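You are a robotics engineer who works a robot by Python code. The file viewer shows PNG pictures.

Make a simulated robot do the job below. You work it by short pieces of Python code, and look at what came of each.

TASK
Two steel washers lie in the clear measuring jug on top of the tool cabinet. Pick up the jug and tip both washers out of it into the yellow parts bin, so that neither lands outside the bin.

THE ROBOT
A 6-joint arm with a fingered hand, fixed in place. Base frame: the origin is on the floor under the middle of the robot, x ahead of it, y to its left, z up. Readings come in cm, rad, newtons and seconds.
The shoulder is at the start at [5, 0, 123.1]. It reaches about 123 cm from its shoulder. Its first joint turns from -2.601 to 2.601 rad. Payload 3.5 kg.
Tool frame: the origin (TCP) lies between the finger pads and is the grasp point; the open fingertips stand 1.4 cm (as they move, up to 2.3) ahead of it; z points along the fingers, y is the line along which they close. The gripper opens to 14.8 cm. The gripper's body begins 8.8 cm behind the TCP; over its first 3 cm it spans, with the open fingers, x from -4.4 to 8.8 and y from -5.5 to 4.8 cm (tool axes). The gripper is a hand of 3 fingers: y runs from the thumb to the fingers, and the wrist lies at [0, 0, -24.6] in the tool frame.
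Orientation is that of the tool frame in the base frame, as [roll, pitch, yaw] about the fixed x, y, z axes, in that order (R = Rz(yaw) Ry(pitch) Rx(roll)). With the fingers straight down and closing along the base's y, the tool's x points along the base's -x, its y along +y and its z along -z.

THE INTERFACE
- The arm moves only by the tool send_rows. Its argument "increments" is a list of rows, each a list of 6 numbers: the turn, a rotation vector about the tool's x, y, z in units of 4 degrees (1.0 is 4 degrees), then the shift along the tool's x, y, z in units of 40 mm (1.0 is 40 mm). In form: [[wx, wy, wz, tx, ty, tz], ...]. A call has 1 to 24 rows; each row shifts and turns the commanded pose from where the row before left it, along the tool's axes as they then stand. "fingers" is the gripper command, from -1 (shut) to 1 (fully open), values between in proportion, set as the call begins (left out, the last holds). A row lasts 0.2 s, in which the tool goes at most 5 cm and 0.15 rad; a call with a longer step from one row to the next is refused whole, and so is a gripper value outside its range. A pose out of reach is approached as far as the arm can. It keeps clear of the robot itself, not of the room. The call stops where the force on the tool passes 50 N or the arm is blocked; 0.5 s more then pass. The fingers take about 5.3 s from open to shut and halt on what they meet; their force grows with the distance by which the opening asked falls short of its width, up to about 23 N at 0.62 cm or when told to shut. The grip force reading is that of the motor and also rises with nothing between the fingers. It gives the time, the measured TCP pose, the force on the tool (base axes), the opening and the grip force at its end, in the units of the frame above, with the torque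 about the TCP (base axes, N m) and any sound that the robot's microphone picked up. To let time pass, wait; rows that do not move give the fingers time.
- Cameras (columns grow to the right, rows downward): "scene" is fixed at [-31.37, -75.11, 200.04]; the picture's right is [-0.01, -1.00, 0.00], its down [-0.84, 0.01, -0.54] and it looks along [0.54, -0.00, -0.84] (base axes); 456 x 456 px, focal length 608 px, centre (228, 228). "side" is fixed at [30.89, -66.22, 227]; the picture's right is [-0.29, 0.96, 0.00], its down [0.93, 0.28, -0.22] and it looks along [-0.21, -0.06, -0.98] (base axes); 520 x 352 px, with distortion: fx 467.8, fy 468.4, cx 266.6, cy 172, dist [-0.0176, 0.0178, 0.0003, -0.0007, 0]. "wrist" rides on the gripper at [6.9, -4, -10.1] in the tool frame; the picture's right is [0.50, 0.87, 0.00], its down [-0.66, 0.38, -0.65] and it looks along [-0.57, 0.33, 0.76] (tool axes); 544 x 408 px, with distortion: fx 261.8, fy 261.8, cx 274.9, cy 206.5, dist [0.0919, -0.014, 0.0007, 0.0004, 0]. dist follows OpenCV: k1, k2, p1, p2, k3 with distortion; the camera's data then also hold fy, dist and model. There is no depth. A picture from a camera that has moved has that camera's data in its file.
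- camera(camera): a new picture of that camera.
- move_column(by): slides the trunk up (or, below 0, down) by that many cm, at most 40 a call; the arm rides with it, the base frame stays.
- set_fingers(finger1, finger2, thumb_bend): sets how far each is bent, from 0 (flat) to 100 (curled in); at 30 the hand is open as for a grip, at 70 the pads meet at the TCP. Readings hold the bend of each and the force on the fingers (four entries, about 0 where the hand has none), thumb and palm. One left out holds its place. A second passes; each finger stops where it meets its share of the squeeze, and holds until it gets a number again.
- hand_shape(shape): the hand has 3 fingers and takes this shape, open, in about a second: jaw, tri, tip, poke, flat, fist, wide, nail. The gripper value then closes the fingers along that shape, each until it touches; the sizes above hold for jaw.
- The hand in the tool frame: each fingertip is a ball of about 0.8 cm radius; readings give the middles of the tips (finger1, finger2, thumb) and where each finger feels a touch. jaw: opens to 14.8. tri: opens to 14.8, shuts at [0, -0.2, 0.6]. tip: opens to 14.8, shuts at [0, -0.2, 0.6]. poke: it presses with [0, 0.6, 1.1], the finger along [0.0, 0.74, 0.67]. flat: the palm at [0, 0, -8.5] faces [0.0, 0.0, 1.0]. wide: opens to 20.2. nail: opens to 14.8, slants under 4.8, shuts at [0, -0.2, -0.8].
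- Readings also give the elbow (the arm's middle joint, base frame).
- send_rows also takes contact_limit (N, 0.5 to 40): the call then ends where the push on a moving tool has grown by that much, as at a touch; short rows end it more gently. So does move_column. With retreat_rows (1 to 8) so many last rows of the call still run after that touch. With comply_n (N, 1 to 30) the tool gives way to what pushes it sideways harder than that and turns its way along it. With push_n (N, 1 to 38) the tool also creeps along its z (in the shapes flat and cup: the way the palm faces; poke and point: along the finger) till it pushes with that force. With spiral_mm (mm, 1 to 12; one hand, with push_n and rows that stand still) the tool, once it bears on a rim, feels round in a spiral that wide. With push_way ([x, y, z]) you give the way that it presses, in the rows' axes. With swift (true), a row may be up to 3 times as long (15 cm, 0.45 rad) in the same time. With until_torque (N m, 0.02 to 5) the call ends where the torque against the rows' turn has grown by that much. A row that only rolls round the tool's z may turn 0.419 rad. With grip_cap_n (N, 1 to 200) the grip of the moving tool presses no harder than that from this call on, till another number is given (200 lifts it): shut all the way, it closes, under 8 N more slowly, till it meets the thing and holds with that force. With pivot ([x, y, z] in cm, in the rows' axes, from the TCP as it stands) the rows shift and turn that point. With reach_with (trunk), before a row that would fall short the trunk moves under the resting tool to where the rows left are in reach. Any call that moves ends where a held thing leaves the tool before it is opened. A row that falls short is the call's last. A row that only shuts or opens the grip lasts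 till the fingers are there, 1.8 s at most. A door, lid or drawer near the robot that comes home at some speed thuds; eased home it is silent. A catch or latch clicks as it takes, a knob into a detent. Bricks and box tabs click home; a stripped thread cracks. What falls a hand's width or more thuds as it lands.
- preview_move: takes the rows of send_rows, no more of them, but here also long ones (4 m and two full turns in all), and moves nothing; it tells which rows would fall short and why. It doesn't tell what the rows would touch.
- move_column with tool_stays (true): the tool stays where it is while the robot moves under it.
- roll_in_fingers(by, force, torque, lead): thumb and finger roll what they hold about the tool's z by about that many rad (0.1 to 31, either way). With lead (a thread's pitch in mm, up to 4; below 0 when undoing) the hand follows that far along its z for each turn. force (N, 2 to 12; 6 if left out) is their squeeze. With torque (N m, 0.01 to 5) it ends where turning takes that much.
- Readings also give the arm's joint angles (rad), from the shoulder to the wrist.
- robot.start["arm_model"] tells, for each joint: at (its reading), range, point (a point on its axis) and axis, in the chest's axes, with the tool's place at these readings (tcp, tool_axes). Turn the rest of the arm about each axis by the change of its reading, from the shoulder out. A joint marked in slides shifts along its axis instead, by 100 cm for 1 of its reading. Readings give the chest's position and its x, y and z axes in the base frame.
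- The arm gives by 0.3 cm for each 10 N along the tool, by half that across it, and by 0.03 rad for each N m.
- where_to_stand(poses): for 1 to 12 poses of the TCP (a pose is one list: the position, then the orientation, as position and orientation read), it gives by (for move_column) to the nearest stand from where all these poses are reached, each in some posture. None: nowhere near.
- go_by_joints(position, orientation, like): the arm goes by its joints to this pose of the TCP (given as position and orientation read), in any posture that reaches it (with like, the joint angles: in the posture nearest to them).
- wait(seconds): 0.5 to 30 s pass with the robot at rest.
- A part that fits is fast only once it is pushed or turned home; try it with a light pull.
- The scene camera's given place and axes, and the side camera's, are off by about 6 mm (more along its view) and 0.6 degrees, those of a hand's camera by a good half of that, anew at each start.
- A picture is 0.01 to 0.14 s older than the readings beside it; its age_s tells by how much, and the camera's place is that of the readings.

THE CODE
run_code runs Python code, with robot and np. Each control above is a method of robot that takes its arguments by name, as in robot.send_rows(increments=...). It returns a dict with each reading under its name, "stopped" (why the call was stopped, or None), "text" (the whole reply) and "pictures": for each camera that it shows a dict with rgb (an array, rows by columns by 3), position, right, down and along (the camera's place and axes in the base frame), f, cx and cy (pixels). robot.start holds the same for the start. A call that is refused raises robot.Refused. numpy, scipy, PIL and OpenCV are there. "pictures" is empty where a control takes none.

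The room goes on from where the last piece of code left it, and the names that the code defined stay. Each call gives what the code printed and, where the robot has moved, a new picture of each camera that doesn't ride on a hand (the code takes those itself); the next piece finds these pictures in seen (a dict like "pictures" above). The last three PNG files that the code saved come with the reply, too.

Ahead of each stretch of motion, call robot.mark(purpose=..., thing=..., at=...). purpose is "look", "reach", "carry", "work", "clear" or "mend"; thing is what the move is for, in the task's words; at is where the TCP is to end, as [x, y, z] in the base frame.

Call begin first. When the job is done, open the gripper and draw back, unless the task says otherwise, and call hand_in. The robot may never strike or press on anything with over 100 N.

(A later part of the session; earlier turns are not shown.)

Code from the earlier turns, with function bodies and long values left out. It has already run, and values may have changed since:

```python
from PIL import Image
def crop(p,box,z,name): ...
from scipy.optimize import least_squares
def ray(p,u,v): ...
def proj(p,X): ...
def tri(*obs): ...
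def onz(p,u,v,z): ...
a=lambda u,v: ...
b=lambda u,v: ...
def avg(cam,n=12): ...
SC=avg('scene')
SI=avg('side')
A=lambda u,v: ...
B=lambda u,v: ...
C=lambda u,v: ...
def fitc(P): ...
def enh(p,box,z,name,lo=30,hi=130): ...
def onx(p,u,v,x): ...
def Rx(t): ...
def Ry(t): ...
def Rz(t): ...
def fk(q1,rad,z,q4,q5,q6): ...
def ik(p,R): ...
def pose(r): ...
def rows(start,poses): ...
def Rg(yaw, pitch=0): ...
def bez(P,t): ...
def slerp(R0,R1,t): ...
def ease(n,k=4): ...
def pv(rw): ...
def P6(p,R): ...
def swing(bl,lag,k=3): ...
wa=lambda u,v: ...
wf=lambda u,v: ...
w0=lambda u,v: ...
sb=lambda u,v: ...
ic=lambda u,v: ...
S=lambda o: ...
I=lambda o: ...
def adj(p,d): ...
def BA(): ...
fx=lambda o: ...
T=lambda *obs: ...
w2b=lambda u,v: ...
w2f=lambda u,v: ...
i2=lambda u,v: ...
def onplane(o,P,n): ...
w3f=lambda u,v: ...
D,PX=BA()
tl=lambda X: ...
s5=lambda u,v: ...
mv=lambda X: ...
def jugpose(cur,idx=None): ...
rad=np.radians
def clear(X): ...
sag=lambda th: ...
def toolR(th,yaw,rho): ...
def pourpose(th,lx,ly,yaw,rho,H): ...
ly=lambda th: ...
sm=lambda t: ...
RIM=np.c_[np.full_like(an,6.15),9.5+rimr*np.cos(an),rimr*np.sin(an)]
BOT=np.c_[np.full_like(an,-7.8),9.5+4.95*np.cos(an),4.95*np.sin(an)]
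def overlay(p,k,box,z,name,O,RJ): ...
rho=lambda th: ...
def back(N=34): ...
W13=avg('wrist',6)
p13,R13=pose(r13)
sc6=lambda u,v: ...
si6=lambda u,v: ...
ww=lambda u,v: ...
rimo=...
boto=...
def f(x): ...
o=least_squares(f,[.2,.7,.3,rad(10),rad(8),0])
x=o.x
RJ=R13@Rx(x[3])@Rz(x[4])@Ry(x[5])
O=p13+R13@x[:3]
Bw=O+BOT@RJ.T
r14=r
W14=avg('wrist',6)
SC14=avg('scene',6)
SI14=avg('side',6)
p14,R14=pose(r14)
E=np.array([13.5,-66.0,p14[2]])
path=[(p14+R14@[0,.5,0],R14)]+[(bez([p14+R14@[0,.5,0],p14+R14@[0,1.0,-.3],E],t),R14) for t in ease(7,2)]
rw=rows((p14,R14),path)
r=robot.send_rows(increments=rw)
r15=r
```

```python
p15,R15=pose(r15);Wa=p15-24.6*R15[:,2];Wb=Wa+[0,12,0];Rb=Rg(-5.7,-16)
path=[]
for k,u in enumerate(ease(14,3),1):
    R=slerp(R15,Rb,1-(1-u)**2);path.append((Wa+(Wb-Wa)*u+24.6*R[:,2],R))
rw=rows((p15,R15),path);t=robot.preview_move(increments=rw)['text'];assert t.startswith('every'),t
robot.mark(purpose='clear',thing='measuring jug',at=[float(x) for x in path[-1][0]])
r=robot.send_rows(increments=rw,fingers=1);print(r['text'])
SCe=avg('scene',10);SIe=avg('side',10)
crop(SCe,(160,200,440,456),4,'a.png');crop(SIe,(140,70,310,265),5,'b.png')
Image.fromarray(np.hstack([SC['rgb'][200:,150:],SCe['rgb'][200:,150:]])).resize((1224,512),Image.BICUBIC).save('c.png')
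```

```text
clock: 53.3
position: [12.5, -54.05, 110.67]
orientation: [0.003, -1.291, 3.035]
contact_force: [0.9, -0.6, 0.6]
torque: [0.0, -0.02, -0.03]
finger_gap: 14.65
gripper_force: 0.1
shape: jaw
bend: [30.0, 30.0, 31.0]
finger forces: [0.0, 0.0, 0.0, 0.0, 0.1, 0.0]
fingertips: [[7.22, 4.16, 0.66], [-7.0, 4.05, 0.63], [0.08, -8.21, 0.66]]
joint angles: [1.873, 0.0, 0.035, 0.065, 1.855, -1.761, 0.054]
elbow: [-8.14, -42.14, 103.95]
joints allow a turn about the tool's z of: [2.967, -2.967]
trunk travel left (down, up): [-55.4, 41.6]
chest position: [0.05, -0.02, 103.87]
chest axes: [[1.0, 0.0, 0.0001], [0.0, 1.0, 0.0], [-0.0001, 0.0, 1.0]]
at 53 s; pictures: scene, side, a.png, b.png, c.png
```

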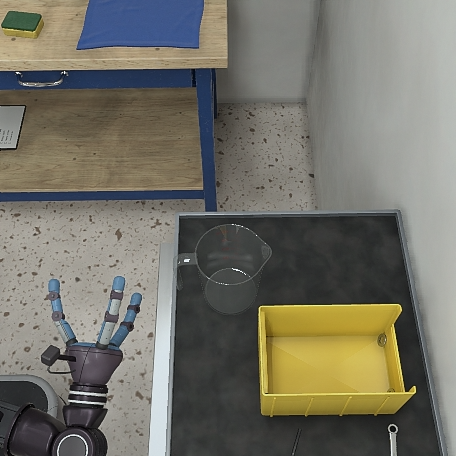

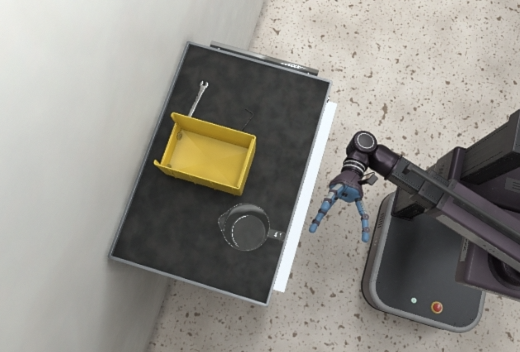

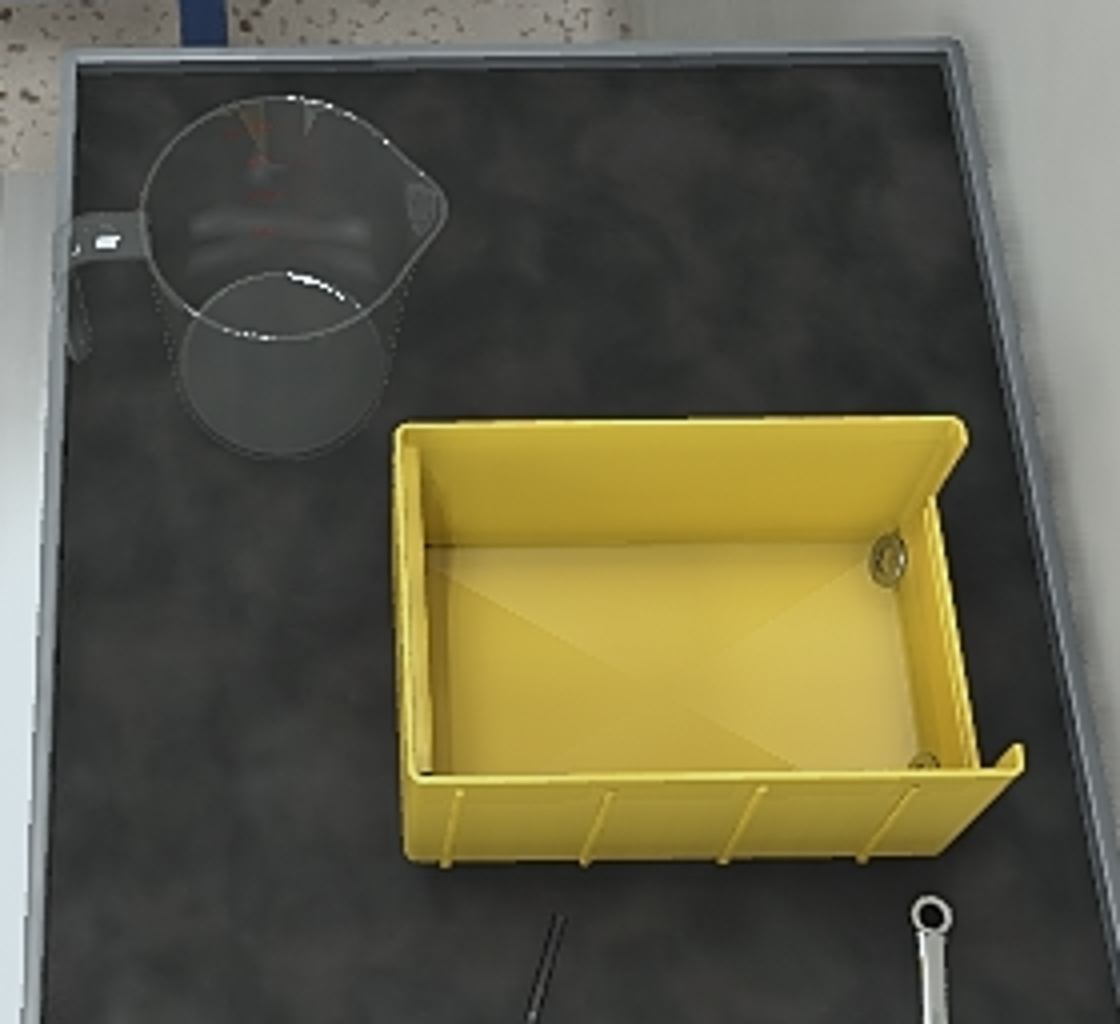

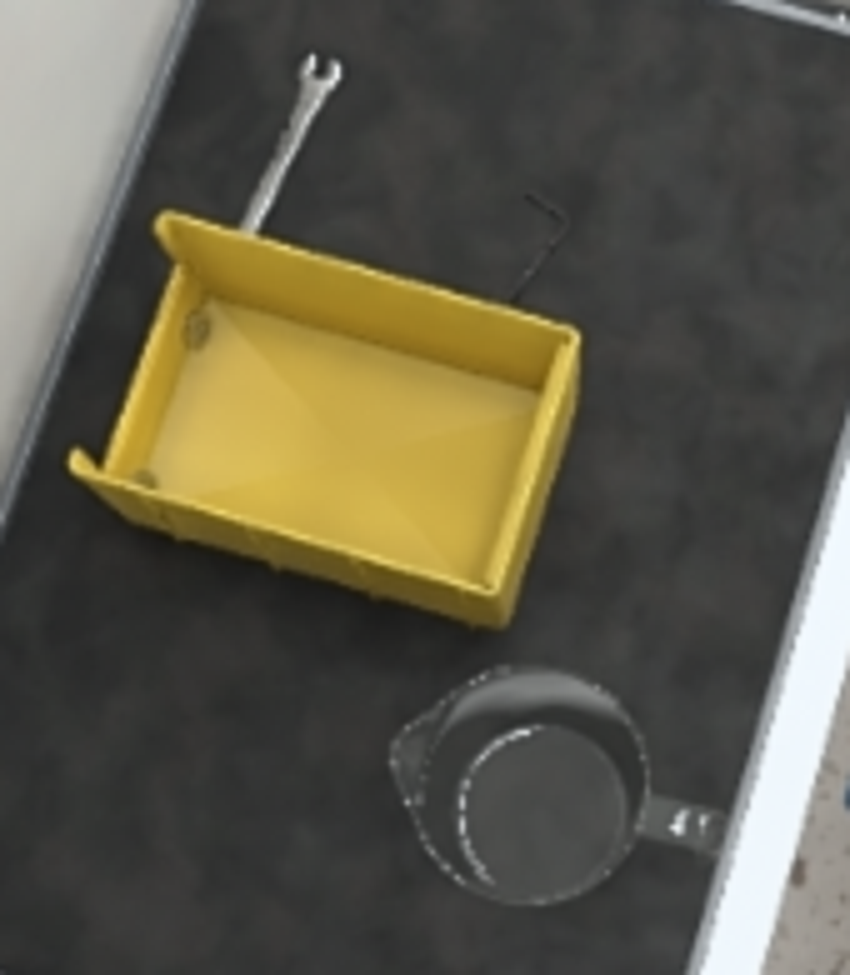

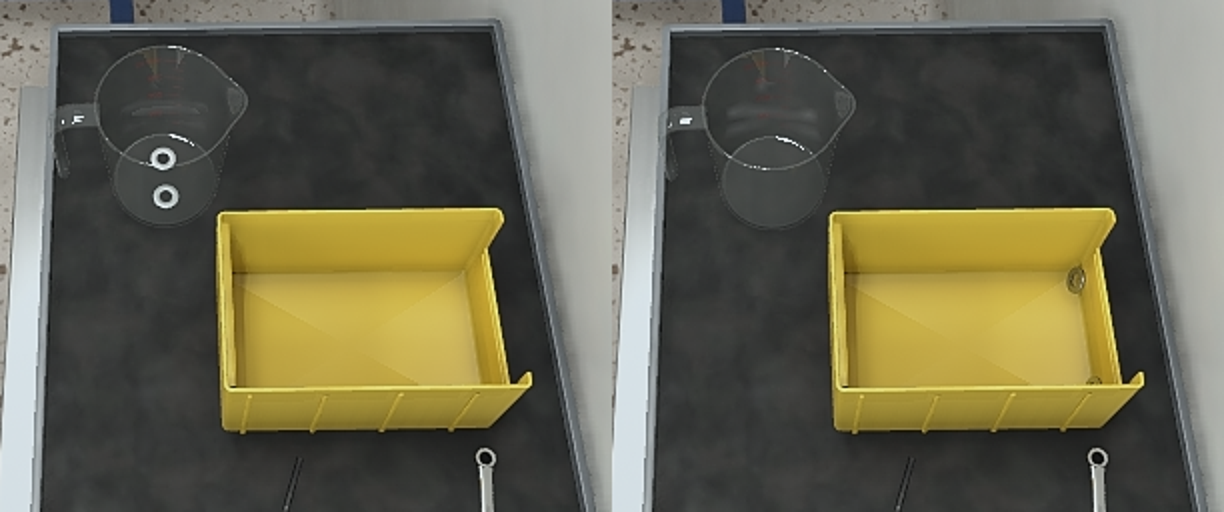

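Request:
hand_in()

```text
Handed in.
```

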